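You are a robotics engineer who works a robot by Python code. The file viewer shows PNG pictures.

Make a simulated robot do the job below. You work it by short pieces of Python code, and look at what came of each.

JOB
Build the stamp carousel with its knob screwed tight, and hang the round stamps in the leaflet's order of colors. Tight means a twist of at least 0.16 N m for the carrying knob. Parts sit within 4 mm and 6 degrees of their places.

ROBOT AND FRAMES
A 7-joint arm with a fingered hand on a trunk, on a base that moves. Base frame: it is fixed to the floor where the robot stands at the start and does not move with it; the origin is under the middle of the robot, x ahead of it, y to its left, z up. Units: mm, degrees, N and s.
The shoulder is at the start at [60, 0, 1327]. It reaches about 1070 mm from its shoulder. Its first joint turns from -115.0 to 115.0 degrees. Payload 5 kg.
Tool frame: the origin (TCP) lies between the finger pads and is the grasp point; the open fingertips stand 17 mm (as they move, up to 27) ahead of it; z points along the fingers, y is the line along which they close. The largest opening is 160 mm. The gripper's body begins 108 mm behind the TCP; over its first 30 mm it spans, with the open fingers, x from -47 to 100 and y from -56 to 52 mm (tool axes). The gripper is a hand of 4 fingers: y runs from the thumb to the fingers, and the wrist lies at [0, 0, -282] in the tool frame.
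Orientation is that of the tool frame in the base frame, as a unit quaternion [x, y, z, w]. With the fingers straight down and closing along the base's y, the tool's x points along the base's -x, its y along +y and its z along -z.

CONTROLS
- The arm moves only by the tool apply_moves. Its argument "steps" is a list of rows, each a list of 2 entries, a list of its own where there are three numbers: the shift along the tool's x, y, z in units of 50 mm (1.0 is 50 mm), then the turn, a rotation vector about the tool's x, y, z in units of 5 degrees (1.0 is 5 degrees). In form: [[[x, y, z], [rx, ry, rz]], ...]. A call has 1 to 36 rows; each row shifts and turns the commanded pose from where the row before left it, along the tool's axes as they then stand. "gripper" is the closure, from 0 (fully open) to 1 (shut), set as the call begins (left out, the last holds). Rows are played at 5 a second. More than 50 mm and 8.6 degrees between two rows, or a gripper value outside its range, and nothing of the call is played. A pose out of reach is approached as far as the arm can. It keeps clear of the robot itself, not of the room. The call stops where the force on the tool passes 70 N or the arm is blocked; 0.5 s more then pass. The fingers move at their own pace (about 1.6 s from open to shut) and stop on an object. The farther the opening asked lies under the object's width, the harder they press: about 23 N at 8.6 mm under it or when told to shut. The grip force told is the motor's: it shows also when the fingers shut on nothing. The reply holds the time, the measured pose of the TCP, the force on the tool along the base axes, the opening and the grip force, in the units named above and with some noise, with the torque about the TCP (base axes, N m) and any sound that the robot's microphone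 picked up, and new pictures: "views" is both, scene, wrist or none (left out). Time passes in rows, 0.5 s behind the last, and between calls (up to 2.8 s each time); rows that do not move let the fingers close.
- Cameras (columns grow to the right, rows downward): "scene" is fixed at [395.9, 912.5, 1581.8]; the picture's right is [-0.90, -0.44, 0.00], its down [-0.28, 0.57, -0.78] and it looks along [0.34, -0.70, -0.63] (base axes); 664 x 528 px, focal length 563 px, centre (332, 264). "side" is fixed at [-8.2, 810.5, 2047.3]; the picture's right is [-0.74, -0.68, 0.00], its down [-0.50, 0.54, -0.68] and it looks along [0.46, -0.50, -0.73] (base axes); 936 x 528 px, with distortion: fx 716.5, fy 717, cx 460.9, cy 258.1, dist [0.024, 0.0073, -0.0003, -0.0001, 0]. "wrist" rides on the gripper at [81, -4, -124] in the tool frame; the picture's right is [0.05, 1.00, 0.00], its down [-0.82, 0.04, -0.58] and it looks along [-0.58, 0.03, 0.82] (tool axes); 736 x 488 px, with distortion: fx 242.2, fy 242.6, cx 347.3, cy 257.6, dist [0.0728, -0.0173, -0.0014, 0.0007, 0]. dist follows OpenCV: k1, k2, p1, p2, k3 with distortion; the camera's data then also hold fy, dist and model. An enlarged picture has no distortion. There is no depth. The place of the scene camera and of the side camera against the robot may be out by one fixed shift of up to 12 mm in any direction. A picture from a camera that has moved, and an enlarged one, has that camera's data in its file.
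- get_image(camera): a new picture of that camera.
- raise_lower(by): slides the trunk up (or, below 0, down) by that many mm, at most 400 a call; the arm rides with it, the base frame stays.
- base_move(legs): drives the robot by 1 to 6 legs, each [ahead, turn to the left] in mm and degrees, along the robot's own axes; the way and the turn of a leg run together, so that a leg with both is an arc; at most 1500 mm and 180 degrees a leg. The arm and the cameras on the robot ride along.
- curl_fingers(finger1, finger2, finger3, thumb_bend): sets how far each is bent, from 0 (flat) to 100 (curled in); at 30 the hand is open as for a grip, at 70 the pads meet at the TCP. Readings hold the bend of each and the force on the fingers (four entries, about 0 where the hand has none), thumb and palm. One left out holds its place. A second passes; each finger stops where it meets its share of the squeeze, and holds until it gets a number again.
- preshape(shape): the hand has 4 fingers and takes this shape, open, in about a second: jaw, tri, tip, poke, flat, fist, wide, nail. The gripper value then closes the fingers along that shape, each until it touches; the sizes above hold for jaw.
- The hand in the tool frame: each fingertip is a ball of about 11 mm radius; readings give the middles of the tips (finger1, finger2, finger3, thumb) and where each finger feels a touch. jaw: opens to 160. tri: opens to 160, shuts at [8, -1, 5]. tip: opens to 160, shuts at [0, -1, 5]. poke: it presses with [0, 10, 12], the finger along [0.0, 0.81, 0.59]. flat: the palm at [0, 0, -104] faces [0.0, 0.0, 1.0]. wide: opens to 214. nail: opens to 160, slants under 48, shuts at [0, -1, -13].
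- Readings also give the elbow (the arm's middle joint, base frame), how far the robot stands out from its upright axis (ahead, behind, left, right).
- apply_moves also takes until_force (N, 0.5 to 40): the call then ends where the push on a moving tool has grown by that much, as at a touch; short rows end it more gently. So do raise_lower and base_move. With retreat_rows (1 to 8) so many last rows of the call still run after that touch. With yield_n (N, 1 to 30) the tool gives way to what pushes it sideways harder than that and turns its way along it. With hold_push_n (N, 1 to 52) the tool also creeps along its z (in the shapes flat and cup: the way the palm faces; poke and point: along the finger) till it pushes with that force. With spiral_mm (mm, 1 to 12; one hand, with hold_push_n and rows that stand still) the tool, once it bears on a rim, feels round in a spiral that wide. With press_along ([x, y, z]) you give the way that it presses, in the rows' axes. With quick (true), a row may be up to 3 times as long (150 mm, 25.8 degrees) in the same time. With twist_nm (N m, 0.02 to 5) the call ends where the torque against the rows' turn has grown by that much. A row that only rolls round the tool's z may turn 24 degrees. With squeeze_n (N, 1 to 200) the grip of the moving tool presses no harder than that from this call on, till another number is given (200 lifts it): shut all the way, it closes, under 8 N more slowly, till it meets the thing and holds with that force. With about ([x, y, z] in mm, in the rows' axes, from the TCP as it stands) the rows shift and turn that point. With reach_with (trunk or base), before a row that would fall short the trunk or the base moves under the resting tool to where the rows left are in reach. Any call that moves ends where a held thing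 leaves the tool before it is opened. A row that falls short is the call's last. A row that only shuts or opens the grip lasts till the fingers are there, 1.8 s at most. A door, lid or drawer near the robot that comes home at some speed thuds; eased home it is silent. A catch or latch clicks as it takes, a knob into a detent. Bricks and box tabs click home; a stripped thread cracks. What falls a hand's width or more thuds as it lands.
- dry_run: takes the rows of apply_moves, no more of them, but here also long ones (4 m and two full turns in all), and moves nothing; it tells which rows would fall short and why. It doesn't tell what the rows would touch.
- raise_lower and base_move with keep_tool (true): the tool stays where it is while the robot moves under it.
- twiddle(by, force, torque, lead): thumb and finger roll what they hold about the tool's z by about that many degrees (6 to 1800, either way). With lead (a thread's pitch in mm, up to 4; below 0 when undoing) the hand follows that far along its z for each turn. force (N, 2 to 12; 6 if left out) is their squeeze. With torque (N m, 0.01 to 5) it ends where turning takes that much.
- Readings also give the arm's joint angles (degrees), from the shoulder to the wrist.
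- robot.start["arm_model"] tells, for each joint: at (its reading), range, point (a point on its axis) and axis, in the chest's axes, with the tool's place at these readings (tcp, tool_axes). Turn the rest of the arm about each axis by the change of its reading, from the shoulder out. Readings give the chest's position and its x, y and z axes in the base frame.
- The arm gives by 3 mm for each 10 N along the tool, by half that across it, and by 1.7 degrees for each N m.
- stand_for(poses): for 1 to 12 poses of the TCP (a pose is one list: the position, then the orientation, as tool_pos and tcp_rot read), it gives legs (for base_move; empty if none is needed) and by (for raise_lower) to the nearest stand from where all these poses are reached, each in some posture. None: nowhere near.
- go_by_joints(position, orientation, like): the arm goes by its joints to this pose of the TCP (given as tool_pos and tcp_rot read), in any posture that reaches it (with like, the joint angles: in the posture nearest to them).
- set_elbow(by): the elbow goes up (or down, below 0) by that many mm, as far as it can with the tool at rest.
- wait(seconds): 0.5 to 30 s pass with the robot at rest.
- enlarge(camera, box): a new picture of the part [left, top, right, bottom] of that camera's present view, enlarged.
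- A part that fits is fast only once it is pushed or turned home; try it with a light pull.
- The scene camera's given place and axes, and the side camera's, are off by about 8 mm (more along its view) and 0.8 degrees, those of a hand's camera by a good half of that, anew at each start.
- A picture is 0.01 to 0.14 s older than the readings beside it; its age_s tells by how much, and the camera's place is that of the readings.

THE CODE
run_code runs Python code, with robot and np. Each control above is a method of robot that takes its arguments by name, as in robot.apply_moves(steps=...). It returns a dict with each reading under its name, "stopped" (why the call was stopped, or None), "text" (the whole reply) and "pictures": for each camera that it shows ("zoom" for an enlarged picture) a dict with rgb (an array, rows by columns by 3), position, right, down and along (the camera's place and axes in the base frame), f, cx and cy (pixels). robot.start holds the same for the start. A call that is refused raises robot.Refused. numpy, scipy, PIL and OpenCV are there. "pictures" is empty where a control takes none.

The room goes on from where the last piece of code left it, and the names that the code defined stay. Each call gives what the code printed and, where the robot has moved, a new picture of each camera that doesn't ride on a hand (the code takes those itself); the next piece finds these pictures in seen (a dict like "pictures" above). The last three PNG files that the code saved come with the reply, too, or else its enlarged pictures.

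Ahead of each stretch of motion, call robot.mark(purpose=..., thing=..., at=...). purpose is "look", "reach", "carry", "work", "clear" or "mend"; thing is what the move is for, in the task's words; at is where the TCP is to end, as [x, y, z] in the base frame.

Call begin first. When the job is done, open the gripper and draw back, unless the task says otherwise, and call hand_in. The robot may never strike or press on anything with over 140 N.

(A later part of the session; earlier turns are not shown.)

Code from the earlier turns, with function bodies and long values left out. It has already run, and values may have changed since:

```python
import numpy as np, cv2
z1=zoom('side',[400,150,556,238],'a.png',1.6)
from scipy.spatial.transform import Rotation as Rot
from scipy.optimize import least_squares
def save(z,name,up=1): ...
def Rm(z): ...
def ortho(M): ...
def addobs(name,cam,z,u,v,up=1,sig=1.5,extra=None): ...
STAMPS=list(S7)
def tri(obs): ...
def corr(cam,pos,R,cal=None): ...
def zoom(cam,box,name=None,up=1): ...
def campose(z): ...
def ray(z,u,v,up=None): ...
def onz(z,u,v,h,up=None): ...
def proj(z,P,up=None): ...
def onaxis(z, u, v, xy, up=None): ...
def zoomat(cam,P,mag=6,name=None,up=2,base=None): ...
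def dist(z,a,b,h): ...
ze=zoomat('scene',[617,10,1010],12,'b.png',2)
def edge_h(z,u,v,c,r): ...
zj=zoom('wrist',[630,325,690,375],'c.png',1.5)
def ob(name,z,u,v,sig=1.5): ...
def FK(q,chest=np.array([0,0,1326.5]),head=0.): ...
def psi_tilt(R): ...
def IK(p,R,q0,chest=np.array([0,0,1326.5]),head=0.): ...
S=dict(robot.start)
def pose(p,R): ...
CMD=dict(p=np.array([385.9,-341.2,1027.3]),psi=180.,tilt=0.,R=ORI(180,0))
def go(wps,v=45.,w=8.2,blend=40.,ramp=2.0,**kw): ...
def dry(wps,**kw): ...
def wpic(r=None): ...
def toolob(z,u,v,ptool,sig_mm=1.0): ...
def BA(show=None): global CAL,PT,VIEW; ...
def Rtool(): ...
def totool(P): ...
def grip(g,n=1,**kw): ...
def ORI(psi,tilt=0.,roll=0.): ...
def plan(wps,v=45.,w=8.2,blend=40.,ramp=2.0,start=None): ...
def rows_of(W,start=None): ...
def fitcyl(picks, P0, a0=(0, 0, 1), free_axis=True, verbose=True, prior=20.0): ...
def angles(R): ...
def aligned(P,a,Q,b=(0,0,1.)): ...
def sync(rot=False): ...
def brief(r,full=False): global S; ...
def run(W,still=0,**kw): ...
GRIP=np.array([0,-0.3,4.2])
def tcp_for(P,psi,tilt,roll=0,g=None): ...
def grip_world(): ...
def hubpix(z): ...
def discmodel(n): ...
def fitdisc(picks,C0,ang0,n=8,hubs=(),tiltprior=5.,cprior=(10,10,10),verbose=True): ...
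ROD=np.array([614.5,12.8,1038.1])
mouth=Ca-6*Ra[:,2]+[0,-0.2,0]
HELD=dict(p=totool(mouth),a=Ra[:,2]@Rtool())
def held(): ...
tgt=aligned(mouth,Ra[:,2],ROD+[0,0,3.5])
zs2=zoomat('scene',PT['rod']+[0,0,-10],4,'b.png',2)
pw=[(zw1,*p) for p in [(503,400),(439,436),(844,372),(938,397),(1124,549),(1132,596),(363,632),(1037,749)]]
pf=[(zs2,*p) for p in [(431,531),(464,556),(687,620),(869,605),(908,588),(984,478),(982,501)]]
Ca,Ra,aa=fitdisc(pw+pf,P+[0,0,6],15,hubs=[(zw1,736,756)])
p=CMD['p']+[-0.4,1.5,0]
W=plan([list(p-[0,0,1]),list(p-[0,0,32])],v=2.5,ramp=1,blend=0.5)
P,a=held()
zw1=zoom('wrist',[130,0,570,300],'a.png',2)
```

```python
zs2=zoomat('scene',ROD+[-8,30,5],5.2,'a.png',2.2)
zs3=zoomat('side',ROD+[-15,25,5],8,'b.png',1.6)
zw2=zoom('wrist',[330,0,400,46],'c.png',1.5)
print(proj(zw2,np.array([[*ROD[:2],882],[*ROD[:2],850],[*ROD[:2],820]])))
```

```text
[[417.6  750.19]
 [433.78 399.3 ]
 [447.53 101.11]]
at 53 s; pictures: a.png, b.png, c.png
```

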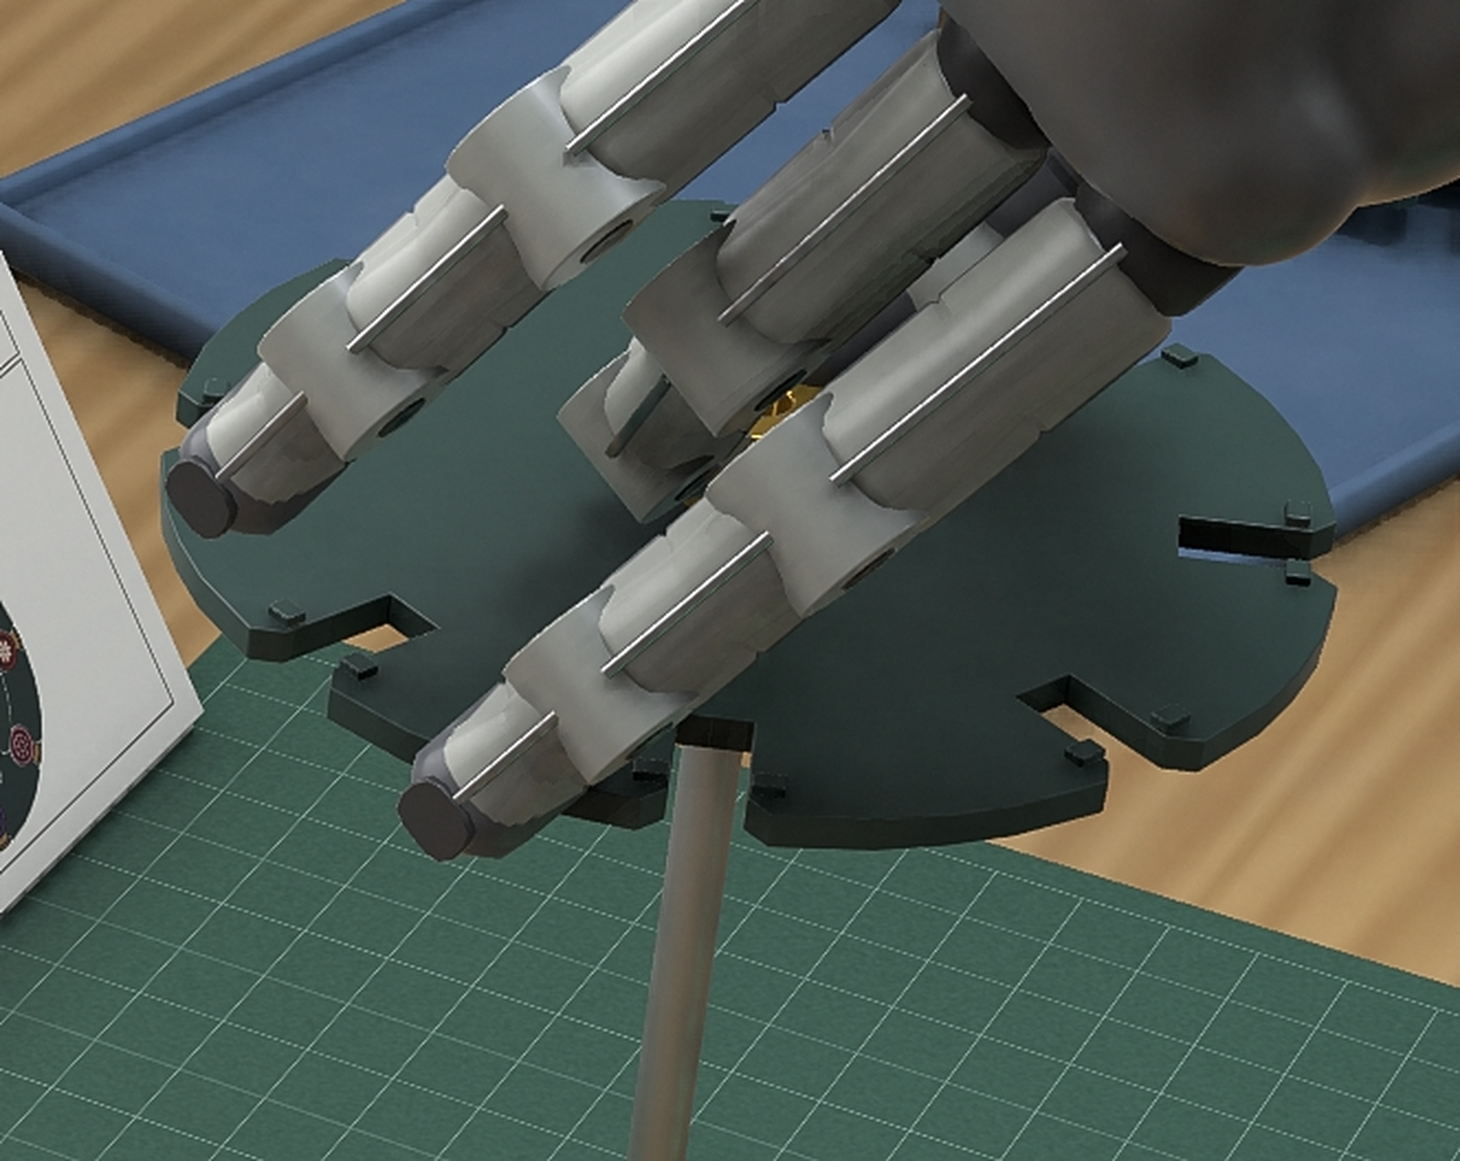

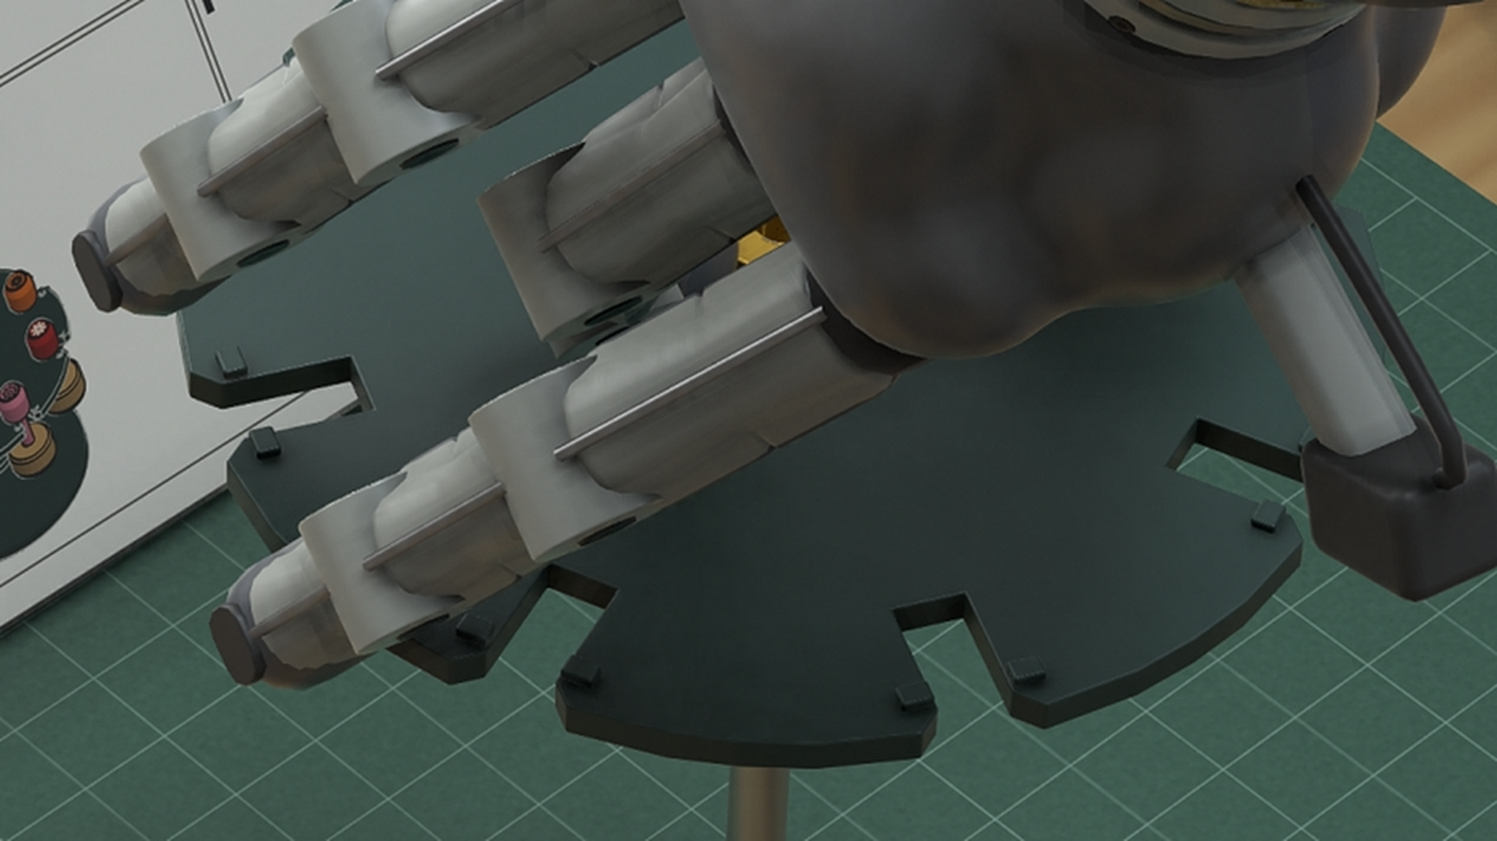

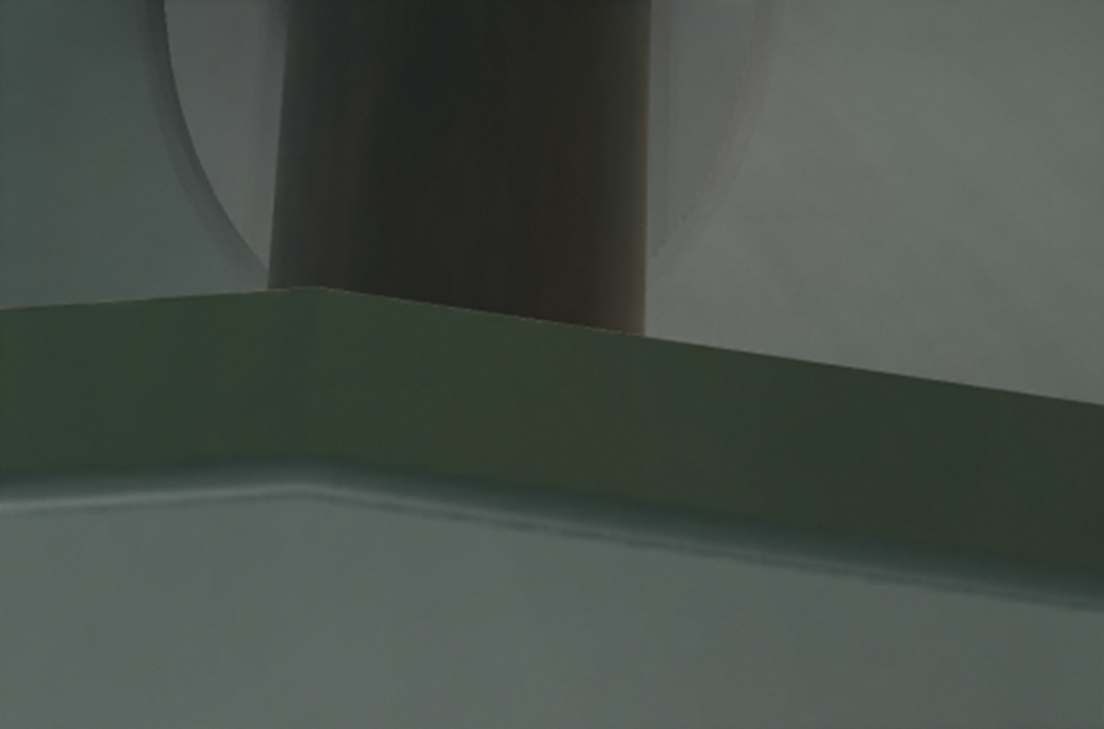

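```python
ps=[(zs2,*p) for p in [(390,595),(438,629),(754,721),(1016,697),(1069,675),(1179,516),(1177,555)]]
pd=[(zs3,*p) for p in [(353,356),(375,409),(553,564),(617,589),(892,610),(968,593),(1197,418),(1166,467)]]
pw=[(zw1,*p) for p in [(506,400),(442,436),(847,372),(941,397),(1124,549),(1132,596),(362,632),(1036,749)]]
C1,R1,_=fitdisc(ps+pd,P+[0,0,6],15)
Cw,Rw,_=fitdisc(pw,P+[0,0,6],15,hubs=[(zw1,736,757)])
print('rod by fixed cams',tri([ray(ze,708,278),ray(z1,981,743)]))
print('rod lateral: scene',onaxis(ze,708,278,ROD),onaxis(zs2,709,752,ROD),'side',onaxis(z1,981,743,ROD),onaxis(zs3,759,772,ROD),'wrist',onaxis(zw2,461,0,ROD))
print('disc lateral: scene',onaxis(zs2,*proj(zs2,C1),ROD),'side',onaxis(zs3,*proj(zs3,C1),ROD),'wrist',onaxis(zw1,*proj(zw1,Cw),ROD))
q=onz(zs2,1197,741,C1[2]); print('thickness',C1[2]-onaxis(zs2,1195,770,q)[0])
```

```text
C [ 615.16   12.63 1043.11] ang 14.77 normal lean [-0.78  0.59] idx [2, 3, 5, 6, 7, 9, 8, 2, 3, 4, 5, 6, 7, 9, 8] maxres [0.21 0.2  0.23 0.26 0.1  0.24 0.08 0.32 0.03 0.27 0.14 0.32 0.48 0.08 0.24]
C [ 613.69   14.04 1045.11] ang 14.6 normal lean [-0.67  0.39] idx [8, 9, 7, 6, 5, 4, 11, 2] maxres [0.14 0.09 0.37 0.22 0.31 0.18 0.16 0.19 0.25]
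rod by fixed cams [ 614.57   12.53 1038.21]
rod lateral: scene (np.float64(1038.4399614220833), np.float64(0.0597035523588729)) (np.float64(992.6880873374556), np.float64(0.6046834388465964)) side (np.float64(1038.3564398338508), np.float64(-0.15289228622749354)) (np.float64(932.1968461733316), np.float64(-0.023910607095230834)) wrist (np.float64(809.1295943963527), np.float64(0.5395718103517965))
disc lateral: scene (np.float64(1043.2986938399663), np.float64(0.6004028210750001)) side (np.float64(1043.6497738058006), np.float64(0.41164154697479033)) wrist (np.float64(1044.4284627307834), np.float64(0.9640950678056743))
thickness 5.128671797053585
at 53 s; pictures: none, as the robot has not moved
```

```python
dn=(CMD['R'].T@np.array([0,0,-1.])).tolist()
r=brief(robot.apply_moves(steps=[[[0,0,0],[0,0,0]]]*3,hold_push_n=4,spiral_mm=2,press_along=dn,views='wrist'))
print(r['text'][-500:])
P,a=held(); print('mouth err',P-ROD,np.degrees(a[:2]))
zw1=zoom('wrist',[130,0,570,300],'a.png',2)
```

```text
t 57.0 stop stopped in row 3: the held thing left the tool; the commanded pose is  pos [613.7, 16.2, 1052.9] d [ -0.42   0.99 -13.9 ] drot [-0.14 -0.27  0.06] F [-0.5, 0.1, 0.1] T [-0.02, 0.02, -0.01] w 2.1 gf 0.1
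   q [-82.6, 27.5, -86.7, 121.7, -138.0, -31.6, 93.4] chest [1.0, 0.7, 1108.2] ff [0.0, 0.0, 0.0, 0.0, 0.0, 0.0] tips [[29.9, 122.7, -14.8], [0.2, 9.2, 6.8], [-29.5, 123.6, -13.2], [0.0, -13.8, 4.2]]
    {'mean force': [-0.42, -0.6, -3.54], 'the tool went since the first touch': [-0.1, 0.6, -13.2], 'heard': 'thud'}
.0, -31.6, 93.4]
elbow: [123.5, 173.4, 1452.6]
joints allow a turn about the tool's z of: [90.0, -280.0]
the tool went since the first touch: [-0.1, 0.6, -13.2]
trunk travel left (down, up): [-718.0, 272.0]
robot x, y, heading: [2.9, 2.2, 0.3]
stands out: [684.0, 302.0, 345.0, 345.0]
chest position: [1.0, 0.7, 1108.2]
chest axes: [[1.0, 0.0, -0.0003], [0.0, 1.0, -0.0002], [0.0003, 0.0002, 1.0]]
heard: thud
stopped in row 3: the held thing left the tool; the commanded pose is now the measured one
mouth err [  1.01   0.01 -14.62] [-0.35 -0.05]
at 57 s; pictures: scene, side, a.png
```

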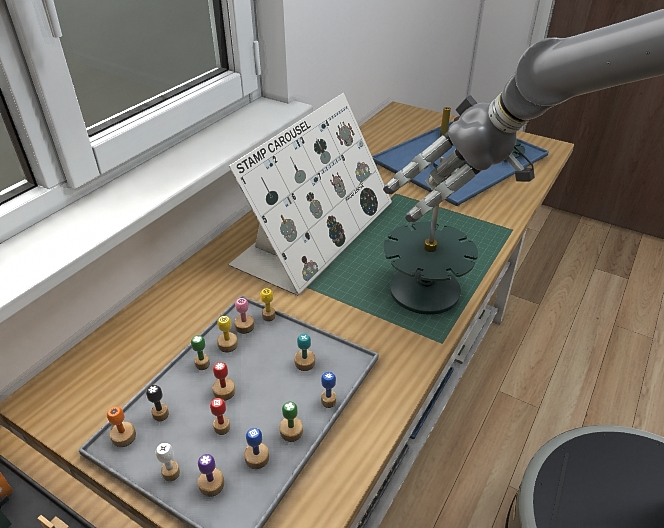

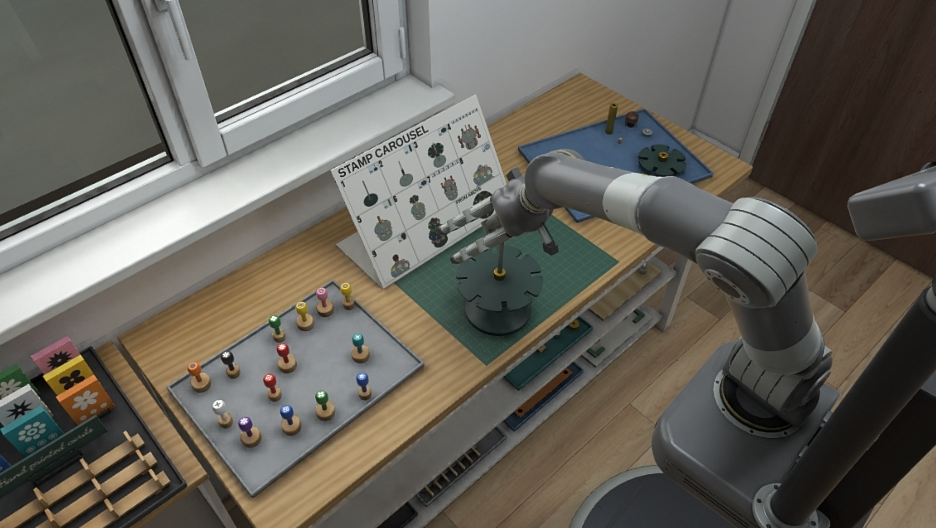

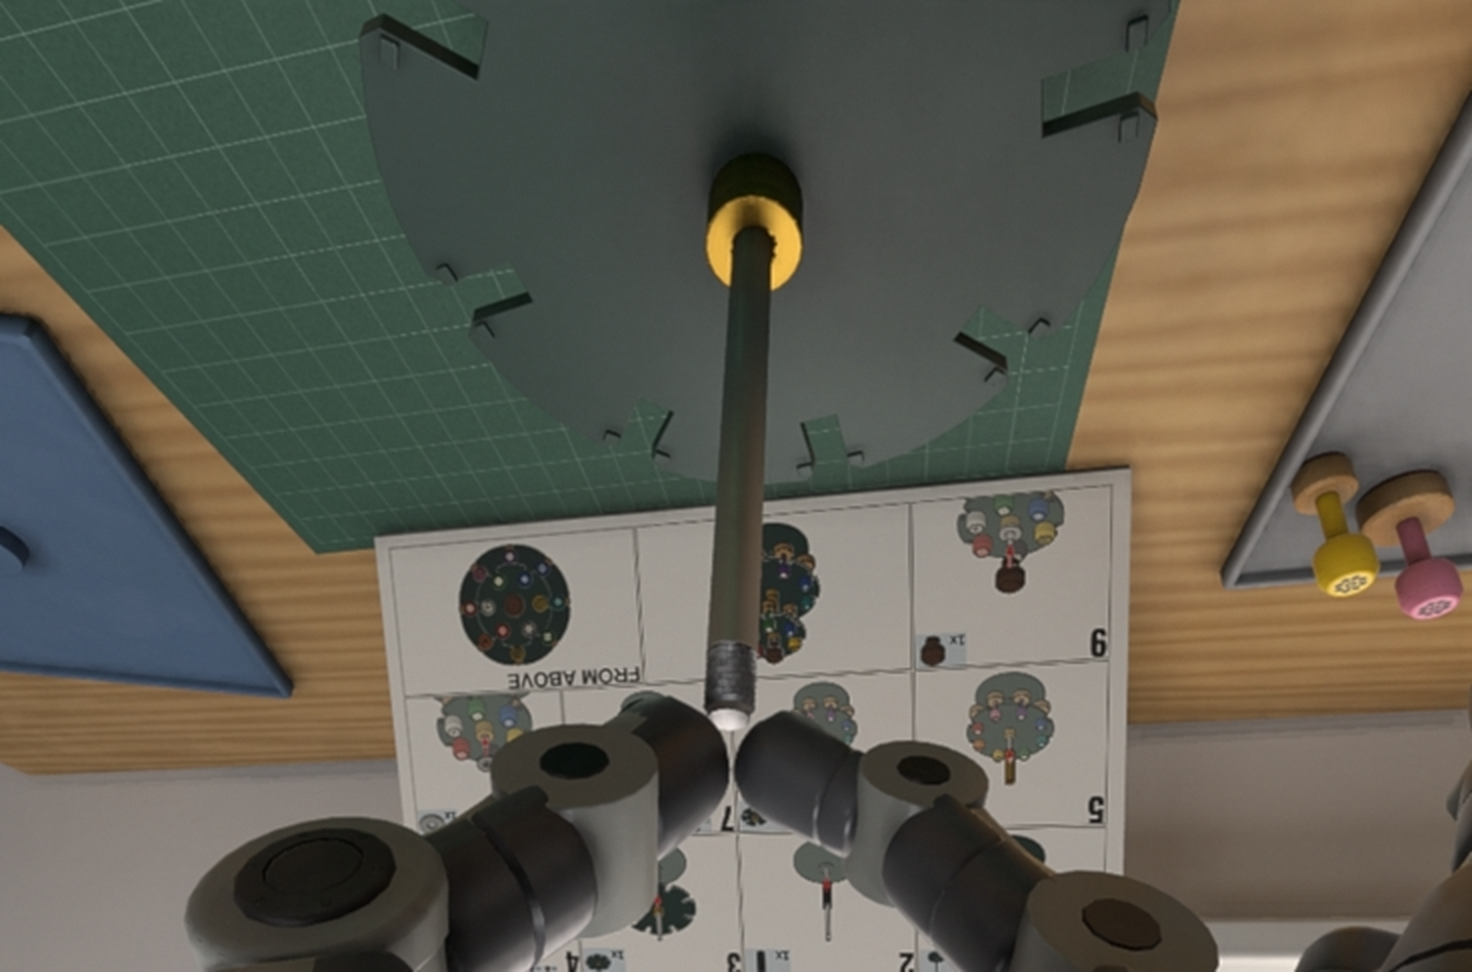

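```python
sync(True)
pw=[(zw1,*p) for p in [(488,18),(478,80),(512,263),(532,302),(654,400),(674,412),(802,421),(836,414),(954,339),(980,307),(1042,138),(1042,80)]]
Cw,Rw,aw=fitdisc(pw,np.array([614.5,12.8,889]),14,hubs=[(zw1,754,243)])
zs2=zoomat('scene',[614,12,880],4.5,'a.png',2)
zs3=zoomat('side',[614,12,880],6,'b.png',1.6)
print(proj(zs2,Cw+[0,0,15.8]),proj(zs3,Cw+[0,0,15.8]),proj(zw1,ROD))
```

```text
C [613.99  14.19 890.39] ang 3.81 normal lean [-0.7  -0.01] idx [10, 11, 12, 13, 14, 15, 0, 1, 2, 3, 4, 4] maxres [0.5  0.35 0.04 0.44 4.02 0.03 0.49 0.08 0.22 0.49 0.78 9.38 0.32]
[676.6  444.39] [754.36 356.33] [725.74 720.55]
at 57 s; pictures: a.png, b.png
```

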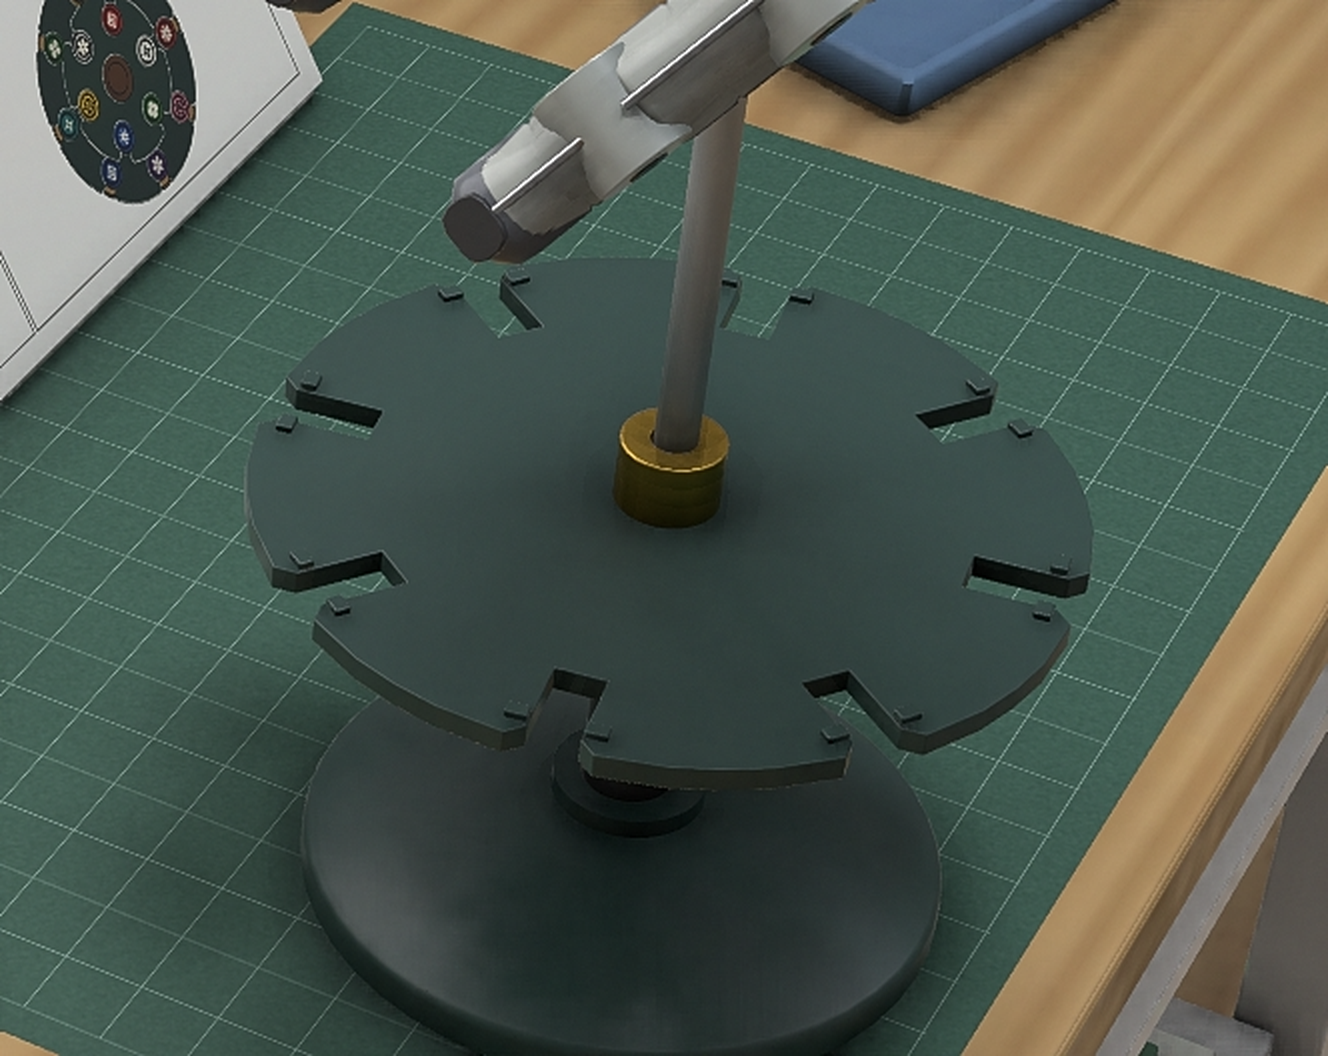

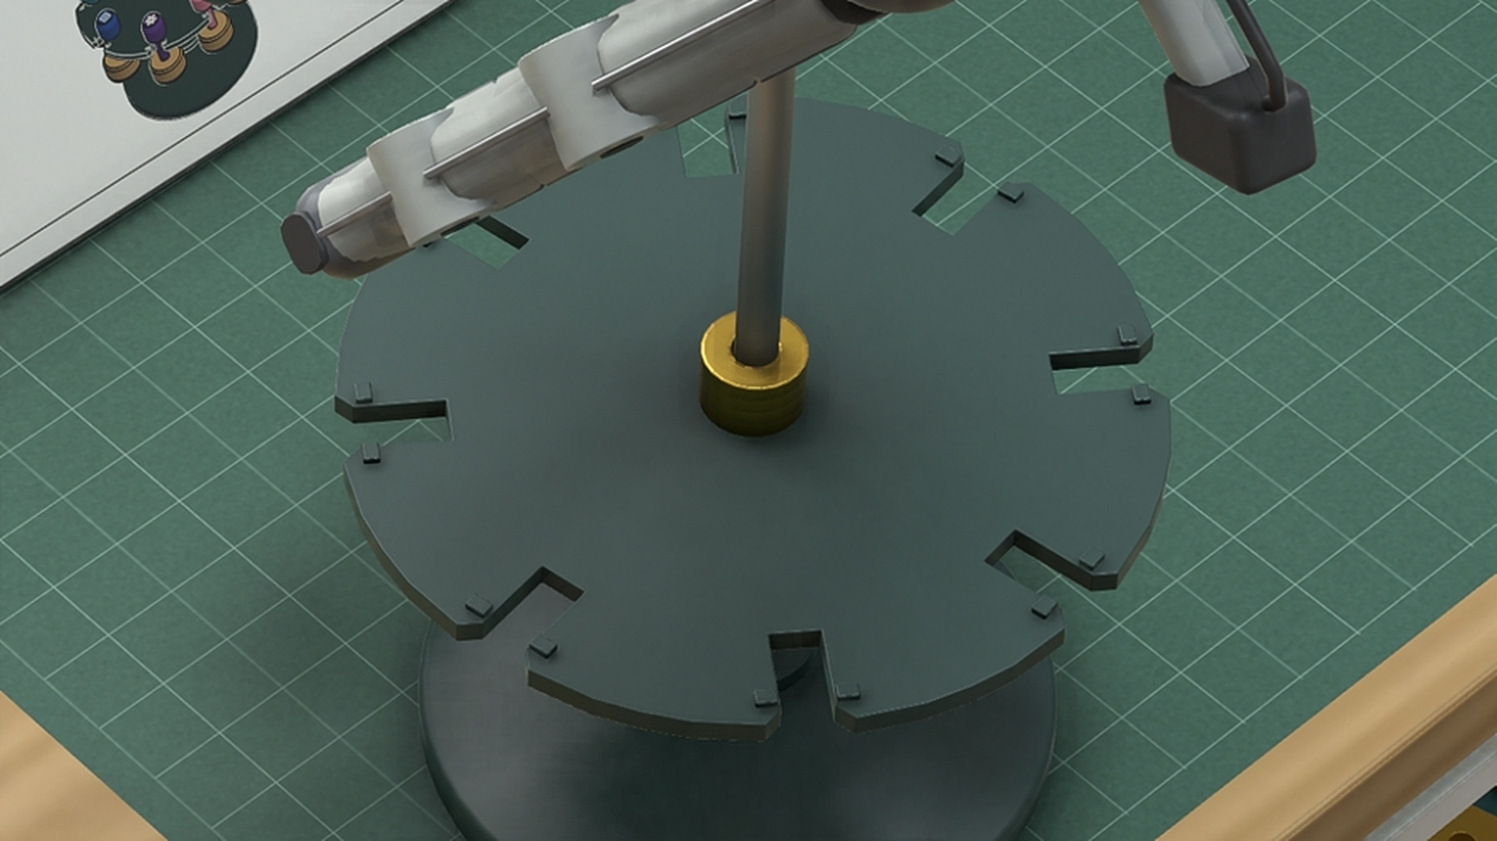

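```python
ps=[(zs2,*p) for p in [(543,327),(498,337),(382,409),(368,438),(383,552),(407,582),(556,669),(606,680),(803,685),(849,670),(975,557),(964,585),(916,415),(947,442),(768,338)]]
pd=[(zs3,*p) for p in [(529,240),(498,269),(448,400),(452,440),(543,567),(583,593),(769,634),(822,630),(985,560),(1015,530),(1049,353),(1058,393),(913,211),(952,235),(686,177)]]
C1,R1,a1=fitdisc(ps+pd,Cw,4,hubs=[(zs2,675,439),(zs3,755,349)])
# feed the corners into the calibration
M=discmodel(8)@R1.T+C1
for z,u,v in ps+pd+[p for i,p in enumerate(pw) if i not in(4,10,11)]:
    p,d=ray(z,u,v); i=int(np.argmin(np.linalg.norm(np.cross(M-p,d),axis=1))); ob('cd%d'%i,z,u,v,2.5)
ob('pink',zw1,1434,607,2); ob('yellowS',zw1,1351,584,2); ob('matFR',zw1,316,553,2); ob('rod',zw1,729,719,2)
BA(['rod']+STAMPS)
C1,R1,a1=fitdisc(ps+pd,Cw,4,hubs=[(zs2,675,439),(zs3,755,349)])
```

```text
C [614.96  12.92 890.58] ang 3.7 normal lean [-0.13 -0.05] idx [14, 15, 0, 1, 2, 3, 4, 5, 6, 7, 9, 8, 11, 10, 12, 0, 1, 2, 3, 4, 5, 6, 7, 8, 9, 11, 10, 13, 12, 15] maxres [0.29 0.24 0.39 0.08 0.07 0.16 0.26 0.33 0.56 0.04 0.28 0.2  0.16 0.99 0.02 0.09 0.08 0.35 0.07 0.06 0.19 0.22 0.23 0.14 0.02 0.46 0.05 0.12 0.13
 0.39 0.11 0.31]
cost 29.6 196
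scene [12.85 -0.48  8.07  0.07 -0.45 -0.29] [1.99 1.36 2.17 0.05 0.07 0.08]
side [ 9.72  1.39 -0.51 -0.22 -0.44 -0.16] [1.97 1.86 2.78 0.07 0.07 0.08]
wrist [-2.73  1.93 -0.7   0.02 -0.03 -0.01] [0.81 0.76 0.77 0.1  0.09 0.08]
 view [ 305.2 -344.7 1151.2] [ 0.22 -0.03 -0.02  0.04 -0.01  0.04]
 view [ 476.3   57.7 1149.4] [ 0.16 -0.05 -0.1   0.08 -0.04  0.02]
 view [ 482.8   55.5 1111.6] [-0.37  0.16  0.15 -0.05  0.03 -0.02]
 view [ 605.5 -533.1  935.1] [ 0.3  -0.29  0.22 -0.02  0.03 -0.02]
 view [ 610.  -472.2  897.6] [-0.03 -0.17 -0.69  0.02  0.02 -0.04]
 view [ 641.3 -560.8  891.5] [-0.16  0.19  0.36 -0.03 -0.01  0.02]
rod [ 614.35   13.03 1038.26] [0.96 0.97 0.9 ]
yellowS [862.59 238.32 855.96] [1.42 1.41 1.  ]
pink [890.31 282.93 855.92] [1.48 1.47 1.01]
yellowL [891.54 337.79 855.96] [1.56 1.58 1.02]
greenS [904.72 398.99 855.97] [1.62 1.62 1.02]
teal [740.09 311.43 855.95] [1.33 1.43 0.98]
redL [833.64 431.65 855.99] [1.51 1.58 1.  ]
blueS [662.54 368.91 855.94] [1.33 1.46 0.97]
black [900.5  519.21 855.95] [1.66 1.68 1.02]
redS [793.59 494.21 855.99] [1.53 1.62 1.  ]
greenL [689.36 449.16 855.95] [1.42 1.55 1.02]
orange [925.53 579.2  855.99] [1.73 1.75 1.03]
blueL [713.02 514.82 855.95] [1.49 1.61 1.02]
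white [815.61 595.8  855.95] [1.66 1.72 1.02]
purple [749.55 583.19 855.95] [1.58 1.68 1.02]
C [614.69  13.38 890.72] ang 3.72 normal lean [-0.13 -0.04] idx [14, 15, 0, 1, 2, 3, 4, 5, 6, 7, 9, 8, 11, 10, 12, 0, 1, 2, 3, 4, 5, 6, 7, 8, 9, 11, 10, 13, 12, 15] maxres [0.27 0.26 0.42 0.06 0.05 0.13 0.23 0.35 0.52 0.02 0.25 0.17 0.13 0.95 0.05 0.07 0.06 0.35 0.1  0.05 0.19 0.18 0.24 0.1  0.05 0.43 0.07 0.11 0.16
 0.37 0.14 0.28]
at 57 s; pictures: none, as the robot has not moved
```

```python
zt=zoom('wrist',[200,120,500,400],None,2)
def toolray(z,u,v):
    p,d=ray(z,u,v); 
    # nominal mount
    pc=np.array(z['position'],float); Rt=Rtool()
    return (p-pc)@Rt+np.array([81.,-4,-124]), d@Rt
def onx(z,u,v,x):
    p,d=toolray(z,u,v); return p+d*(x-p[0])/d[0]
for nm,(u,v,hw,x) in dict(Afd=(1073,430,70,12),Afm=(1277,609,100,13),Atd=(435,405,91,14.5),Atm=(153,553,152,16),Bfd=(991,421,68,12),Bfm=(1196,587,97,13),Btd=(542,408,88,14.5),Btm=(263,532,140,16)).items():
    c=onx(zt,u,v,x); print(nm,c,'r',(onx(zt,u+hw,v,x)-onx(zt,u-hw,v,x))[1]/2)
# head profile of a stamp, from the close wrist enlargement taken at the start
zj['cam']='wrist'
t=PT['teal']
print(onaxis(zj,692,565,t), 'line',onaxis(zj,655,520,t),'cyl bottom',onaxis(zj,553,430,t))
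zp=zoom('wrist',[490,125,590,200],'a.png',1.5)
```

```text
Afd [ 12.    50.55 -13.31] r 11.256474269561636
Afm [ 13.    60.97 -53.04] r 12.221186182492826
Atd [ 14.5  -45.06 -18.49] r 12.665461865978397
Atm [ 16.   -65.3  -54.29] r 15.611834105218072
Bfd [ 12.    38.17 -11.72] r 10.906165584488459
Bfm [ 13.    52.89 -49.75] r 12.067811340455457
Btd [ 14.5  -29.83 -17.99] r 12.495858457716139
Btm [ 16.   -55.42 -50.04] r 15.094276540595601
(np.float64(855.9929671314076), np.float64(0.35849297484217135)) line (np.float64(849.7531263158348), np.float64(1.4082012844879417)) cyl bottom (np.float64(835.6612492267093), np.float64(1.2441162815173215))
at 57 s; pictures: a.png
```

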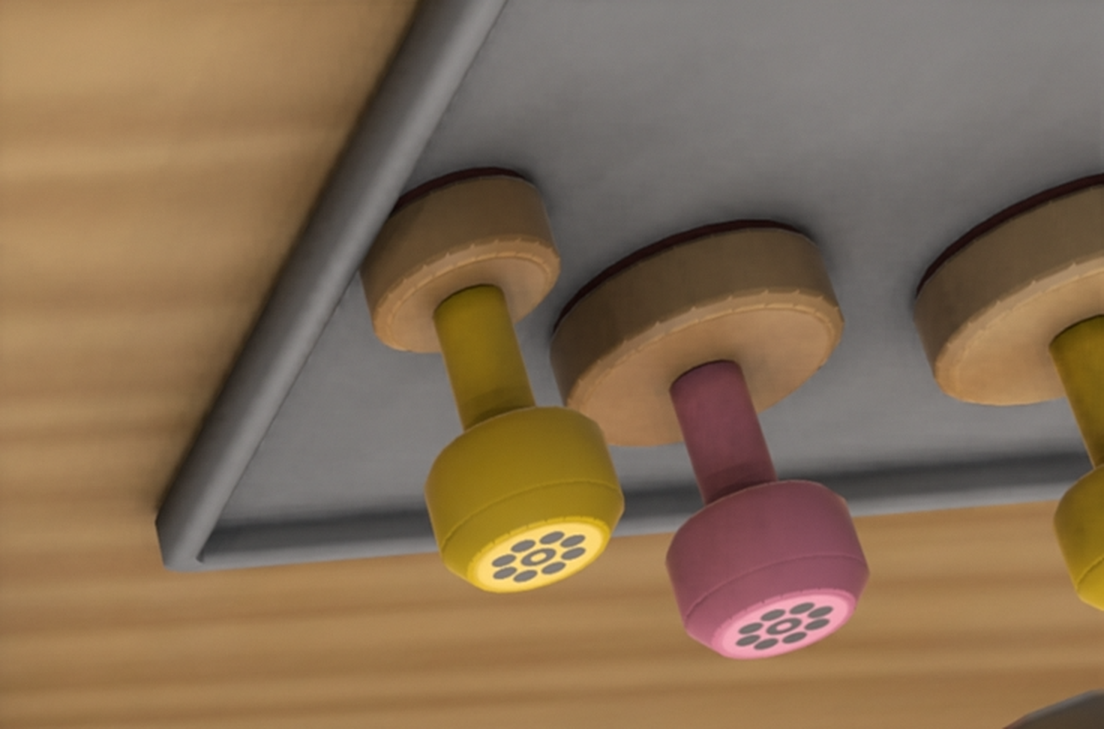

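```python
def handpts(w,spare=(1,)):
    # list of (centre, radius) spheres in the tool frame
    out=[]
    def chain(nodes,xs):
        for (a,ra,ha),(b,rb,hb) in zip(nodes[:-1],nodes[1:]):
            for t in np.linspace(0,1,6):
                c=np.array(a)*(1-t)+np.array(b)*t; r=ra*(1-t)+rb*t; h=ha*(1-t)+hb*t
                for x in {-h,h}: out.append((c+[x+xs,0,0],r))
    chain([((0,10.5+w/2,5.7),11,0),((0,38.2+.4*(w-17),-12.5),11,3),((0,53+.27*(w-17),-51),12,3),((0,30,-100),13,2)],0)
    chain([((0,-12.3-w/2,4.5),12,1),((0,-30-.5*(w-17),-18),12.5,4),((0,-55-.33*(w-17),-52),15,4),((0,-30,-100),16,2)],0)
    for xs in(-30,30):
        for tip in [(124,-13),(108,-1),(95,5)]:
            out.append((np.array([xs,tip[0],tip[1]],float),13))
            for t in (.2,.4,.6,.8): out.append((np.array([xs,tip[0]*(1-t)+35*t,tip[1]*(1-t)-100*t]),13))
    return np.array([c for c,r in out]),np.array([r for c,r in out])
def clearance(Pg,psi,tilt,others,w=40):
    C,r=handpts(w); Wd=Pg+(C-GRIP)@ORI(psi,tilt).T; best=1e9
    for o in others:   # o = top centre of a stamp head
        dr=np.linalg.norm(Wd[:,:2]-o[:2],axis=1)-12; dz=Wd[:,2]-o[2]
        d=np.where(dz>0,np.hypot(np.maximum(dr+2,0),dz),dr)-r; best=min(best,d.min())
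    return best
ORDER=['pink','purple','blueL','teal','greenL','yellowL','orange','redL','greenS','blueS','yellowS','black','redS','white']
left=list(STAMPS)
for n in ORDER:
    left.remove(n); ok=[]
    for psi in range(-180,180,10):
        c=clearance(PT[n]-[0,0,9],psi,0,[PT[k] for k in left],44) if left else 99
        if c>6: ok.append(psi)
    print(n,PT[n][:2].round(0),ok)
```

```text
pink [890. 283.] [-140, -130, -120, -100, -80, -70, 40, 50, 60, 70, 80, 90, 100, 110]
purple [750. 583.] [-180, -170, -160, -150, -140, -130, -120, -110, -100, -90, 70, 140, 150, 160, 170]
blueL [713. 515.] [-180, -170, -160, -150, -140, -130, -120, -110, -100, -90, -80, -70, -60, 20, 30, 160, 170]
teal [740. 311.] [-90, -80, -70, -60, -50, -40, -30, -20, -10, 0, 10, 20, 30, 60, 90, 100, 110, 120, 140, 150, 170]
greenL [689. 449.] [-180, -170, -160, -150, -140, -130, -120, -110, -100, -90, -80, -70, -60, 20, 30, 40, 50, 60, 80, 150, 160, 170]
yellowL [892. 338.] [-110, -100, -90, -80, -70, -60, 20, 30, 40, 50, 60, 70, 80, 90, 100, 110, 120, 130, 140]
orange [926. 579.] [-180, -170, -160, -150, -140, -60, -50, 10, 20, 30, 40, 50, 60, 70, 80, 90, 100, 110, 120, 130]
redL [834. 432.] [-110, -100, -90, -80, -70, -60, -50, -40, -30, -20, -10, 0, 10, 20]
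greenS [905. 399.] [-130, -100, -90, -80, -70, -60, -50, -40, -30, -20, -10, 0, 10, 20, 30, 40, 50, 60, 70, 80, 90, 100, 110, 120, 130, 140, 150]
blueS [663. 369.] [-180, -170, -160, -150, -140, -130, -120, -110, -100, -90, -80, -70, -60, -50, -40, -30, -20, -10, 0, 10, 20, 30, 40, 50, 60, 70, 80, 90, 100, 110, 120, 130, 140, 150, 160, 170]
yellowS [863. 238.] [-180, -170, -160, -150, -140, -130, -120, -110, -100, -90, -80, -70, -60, -50, -40, -30, -20, -10, 0, 10, 20, 30, 40, 50, 60, 70, 80, 90, 100, 110, 120, 130, 140, 150, 160, 170]
black [900. 519.] [-180, -170, -40, -30, -20, -10, 0, 10, 20, 30, 40, 50, 60, 70, 80, 90, 100, 110, 120, 130, 140, 150, 160, 170]
redS [794. 494.] [-150, -140, -130, -120, -110, -100, -90, -80, -70, -60, -50, -40, -30, -20, -10, 0, 10, 20, 30, 40, 50, 60, 70, 80, 90, 100, 110, 120, 130]
white [816. 596.] [-180, -170, -160, -150, -140, -130, -120, -110, -100, -90, -80, -70, -60, -50, -40, -30, -20, -10, 0, 10, 20, 30, 40, 50, 60, 70, 80, 90, 100, 110, 120, 130, 140, 150, 160, 170]
at 57 s; pictures: none, as the robot has not moved
```

```python
ch=np.array([0,0,1108.])
qs,e=IK(np.array([630,45,1120.]),ORI(162,33),S['joint angles'],ch); print(qs,e)
qt,e=IK(np.array([715,200,1090.]),ORI(205,0),[-17,50,0,60,0,70,-98],ch); print(qt,e)
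for t in np.linspace(0,1,9):
    P,R,pts=FK(qs*(1-t)+qt*t,ch); print(P.round(0),R[:,2].round(2),R[:,0].round(2),pts[3].round(0))
Lb=np.array([172,262,1108.]); hd=25
CEN=np.array([614.7,13.4,890.7])
PICK=dict(pink=228,purple=184,blueL=170,teal=100,greenL=45,yellowL=35,orange=20,redL=-50)
SLOT=dict(zip(ORDER[:8],228.7-45*np.arange(8)))
def nice(p,psi,base,hd):
    sh=base[:2]+60*np.array([np.cos(np.radians(hd)),np.sin(np.radians(hd))]); b=np.degrees(np.arctan2(*(p[:2]-sh)[::-1]))
    return IK(p,ORI(psi,0),[hd-b,50,0,70,0,60,np.clip(90-(psi-b),-170,170)],base,hd)
for n in ORDER[:8]:
    q,e=nice(PT[n]+[0,0,90],PICK[n],Lb,hd); a=np.radians(SLOT[n])
    q2,e2=nice(CEN+[75*np.cos(a),75*np.sin(a),25],min(SLOT[n],210),Lb,hd)
    print(n,q.round(0),round(e,1),q2.round(0),round(e2,1))
```

```text
[ -86.59   29.21  -92.58  112.36 -138.32  -45.15  103.38] 0.0035599161651591804
[ -19.63   42.42   -5.54   52.78  -28.16  102.47 -131.72] 0.014259993069268836
[ 630.   45. 1120.] [ 0.52 -0.17 -0.84] [-0.8   0.26 -0.54] [ 111.  185. 1447.]
[ 740.  112. 1177.] [ 0.78 -0.06 -0.63] [-0.63  0.01 -0.78] [ 140.  191. 1437.]
[ 816.  146. 1241.] [ 0.92 -0.05 -0.38] [-0.38 -0.17 -0.91] [ 171.  193. 1427.]
[ 861.  140. 1284.] [ 0.97 -0.18 -0.19] [-0.24 -0.29 -0.93] [ 202.  189. 1417.]
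[ 876.  105. 1288.] [ 0.91 -0.38 -0.16] [-0.3  -0.35 -0.89] [ 232.  180. 1407.]
[ 865.   69. 1244.] [ 0.77 -0.56 -0.3 ] [-0.53 -0.3  -0.79] [ 262.  166. 1396.]
[ 829.   64. 1169.] [ 0.56 -0.59 -0.59] [-0.8  -0.2  -0.56] [ 289.  146. 1386.]
[ 775.  111. 1103.] [ 0.29 -0.39 -0.87] [-0.95 -0.2  -0.22] [ 314.  122. 1376.]
[ 715.  200. 1090.] [ 0.  0. -1.] [-0.91 -0.42 -0.  ] [ 334.   94. 1367.]
pink [  24.   43.   -3.   73.  -19.   76. -161.] 0.0 [  80.   21.   13.  116.  -20.   51. -172.] 0.0
purple [ -6.  34.  -2.  89. -17.  67. -84.] 0.0 [  66.   15.   -0.  125.  -12.   47. -148.] 0.0
blueL [ -1.  26.  -1. 102. -16.  61. -72.] 0.0 [ 59.  12.  -0. 128. -12.  46. -95.] 0.0
teal [ 22.  23.  -1. 107. -15.  59. -23.] 0.0 [ 52.  16.  -0. 123. -12.  48. -44.] 0.0
greenL [  5.  20.  -1. 111. -15.  57.  49.] 0.0 [ 51.  23.  -1. 113. -13.  52.   1.] 0.0
yellowL [ 19.  44.  -3.  72. -19.  76.  37.] 0.0 [ 54.  28.  -1. 104. -14.  56.  41.] 0.0
orange [ -0.  63.  -8.  35. -23.  98.  61.] 0.0 [ 60.  30.  -1. 101. -15.  58.  79.] 0.0
redL [ 10.  37.  -2.  83. -18.  70. 133.] 0.0 [ 66.  27.  -1. 106. -14.  55. 120.] 0.0
at 57 s; pictures: none, as the robot has not moved
```

```python
def rel(p,psi,base=Lb,hd=hd):
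    H=Rot.from_euler('z',-hd,degrees=True).as_matrix(); q=H@(np.array(p,float)-[base[0],base[1],0]); return list(q)+[psi-hd,0,0]
def slotp(a,r,z): return np.array([CEN[0]+r*np.cos(np.radians(a)),CEN[1]+r*np.sin(np.radians(a)),z])
def dryw(wps):
    W=plan(wps,v=120,w=25,blend=1,ramp=0); 
    if len(W)>36: W=W[np.linspace(0,len(W)-1,36).round().astype(int)]
    print(len(W),robot.dry_run(steps=rows_of(W))['text'].split('fingertips')[0])
first=[[630,45,1120],[640,0,1090,205,0,0]]
for n,ps,sl in [('pink',290,363.7),('purple',250,318.7),('orange',170,93.7),('redL',260,138.7),('teal',270,228.7)]:
    print(n); dryw(first+[rel(PT[n]+[0,0,90],ps),rel(PT[n],ps),rel(PT[n]+[0,0,90],ps),rel(slotp(sl,110,940),sl),rel(slotp(sl,75,910),sl)])
```

```text
pink
11 every row is in reach

purple
12 every row is in reach

orange
12 every row is in reach

redL
12 every row is in reach

teal
11 every row is in reach
at 57 s; pictures: scene, side
```

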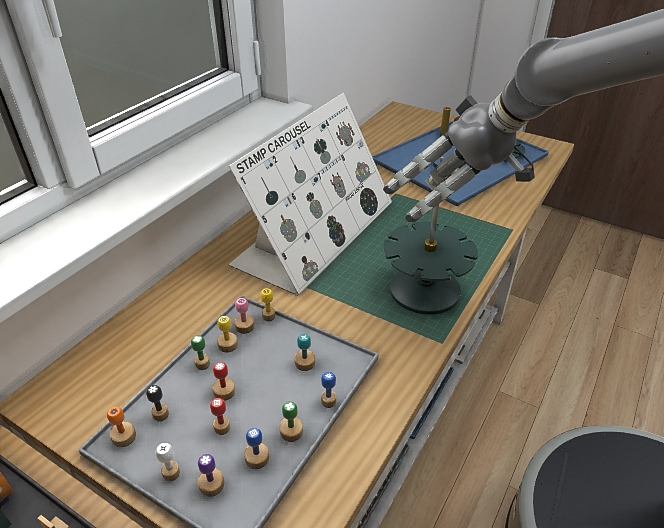

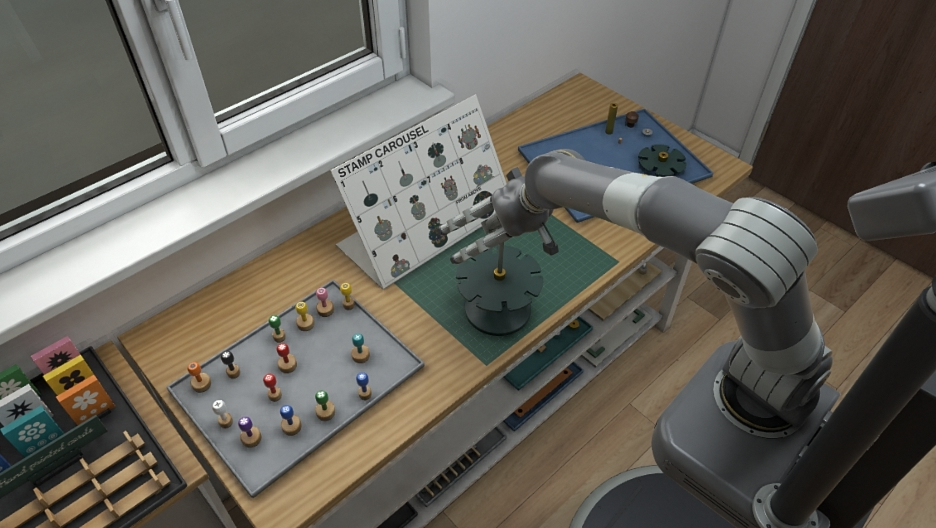

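```python
def IK2(p,R,q0,base,hd,j5=-140):
    def f(q):
        P,Q,_=FK(q,base,hd)
        return np.r_[P-p,300*Rot.from_matrix(ortho(Q)@R.T).as_rotvec(),0.2*(q[4]-j5)]
    s=least_squares(f,np.array(q0,float)); return s.x
hd=50
for j5 in(-130,-145,-160):
    print('j5',j5)
    for sl in (93.7,138.7,228.7,363.7,408.7):
        q=IK2(slotp(sl,75,910),ORI(sl),[20,45,-60,115,j5,-60,250-(sl+34)],Lb,hd,j5); print(sl,q.round(0),FK(q,Lb,hd)[2][3].round(0))
for n,ps in dict(pink=228,purple=184,blueL=170,teal=150,greenL=405,yellowL=390,orange=310,redL=275).items():
    q=IK2(PT[n]+[0,0,40],ORI(ps),[0,55,-60,80,-145,-70,250-(ps-10)],Lb,hd,-145); print(n,q.round(0),FK(q,Lb,hd)[2][3].round(0))
```

```text
j5 -130
93.7 [  31.   31.  -57.  119. -130.  -56.  133.] [ 427.  346. 1429.]
138.7 [  32.   29.  -61.  124. -130.  -54.   79.] [ 415.  336. 1438.]
228.7 [  54.   34.  -51.  111. -130.  -60.  -15.] [ 446.  261. 1414.]
363.7 [  49.   39.  -44.   99. -130.  -65. -132.] [ 478.  287. 1389.]
408.7 [  39.   35.  -49.  109. -130.  -61. -177.] [ 456.  326. 1409.]
j5 -145
93.7 [  45.   24.  -39.  119. -145.  -51.  142.] [ 397.  299. 1449.]
138.7 [  46.   21.  -44.  124. -145.  -49.   89.] [ 379.  292. 1458.]
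228.7 [  67.   28.  -33.  111. -145.  -54.   -6.] [ 405.  225. 1434.]
363.7 [  61.   34.  -27.   99. -145.  -60. -123.] [ 449.  245. 1408.]
408.7 [  52.   29.  -32.  109. -145.  -56. -168.] [ 428.  280. 1429.]
j5 -160
93.7 [  66.   20.  -14.  119. -160.  -49.  154.] [ 369.  252. 1459.]
138.7 [  69.   17.  -18.  124. -160.  -46.  101.] [ 346.  249. 1468.]
228.7 [  86.   25.  -11.  111. -160.  -52.    5.] [ 366.  187. 1443.]
363.7 [  76.   32.   -7.   99. -160.  -58. -113.] [ 421.  200. 1417.]
408.7 [  70.   26.  -10.  109. -160.  -53. -157.] [ 402.  232. 1438.]
pink [  42.   50.  -17.   70. -145.  -73.   52.] [ 529.  339. 1328.]
purple [   7.   40.  -23.   90. -145.  -63.  118.] [ 424.  486. 1380.]
blueL [   6.   34.  -27.  103. -145.  -56.  122.] [ 398.  463. 1411.]
teal [  27.   32.  -29.  106. -145.  -55.  119.] [ 434.  383. 1417.]
greenL [   7.   29.  -32.  112. -145.  -52. -122.] [ 385.  440. 1429.]
yellowL [  38.   50.  -17.   70. -145.  -73. -105.] [ 527.  365. 1327.]
orange [  27.   67.   -7.   35. -145.  -93.    7.] [ 555.  449. 1220.]
redL [  25.   44.  -20.   82. -145.  -67.   13.] [ 484.  419. 1361.]
at 57 s; pictures: none, as the robot has not moved
```

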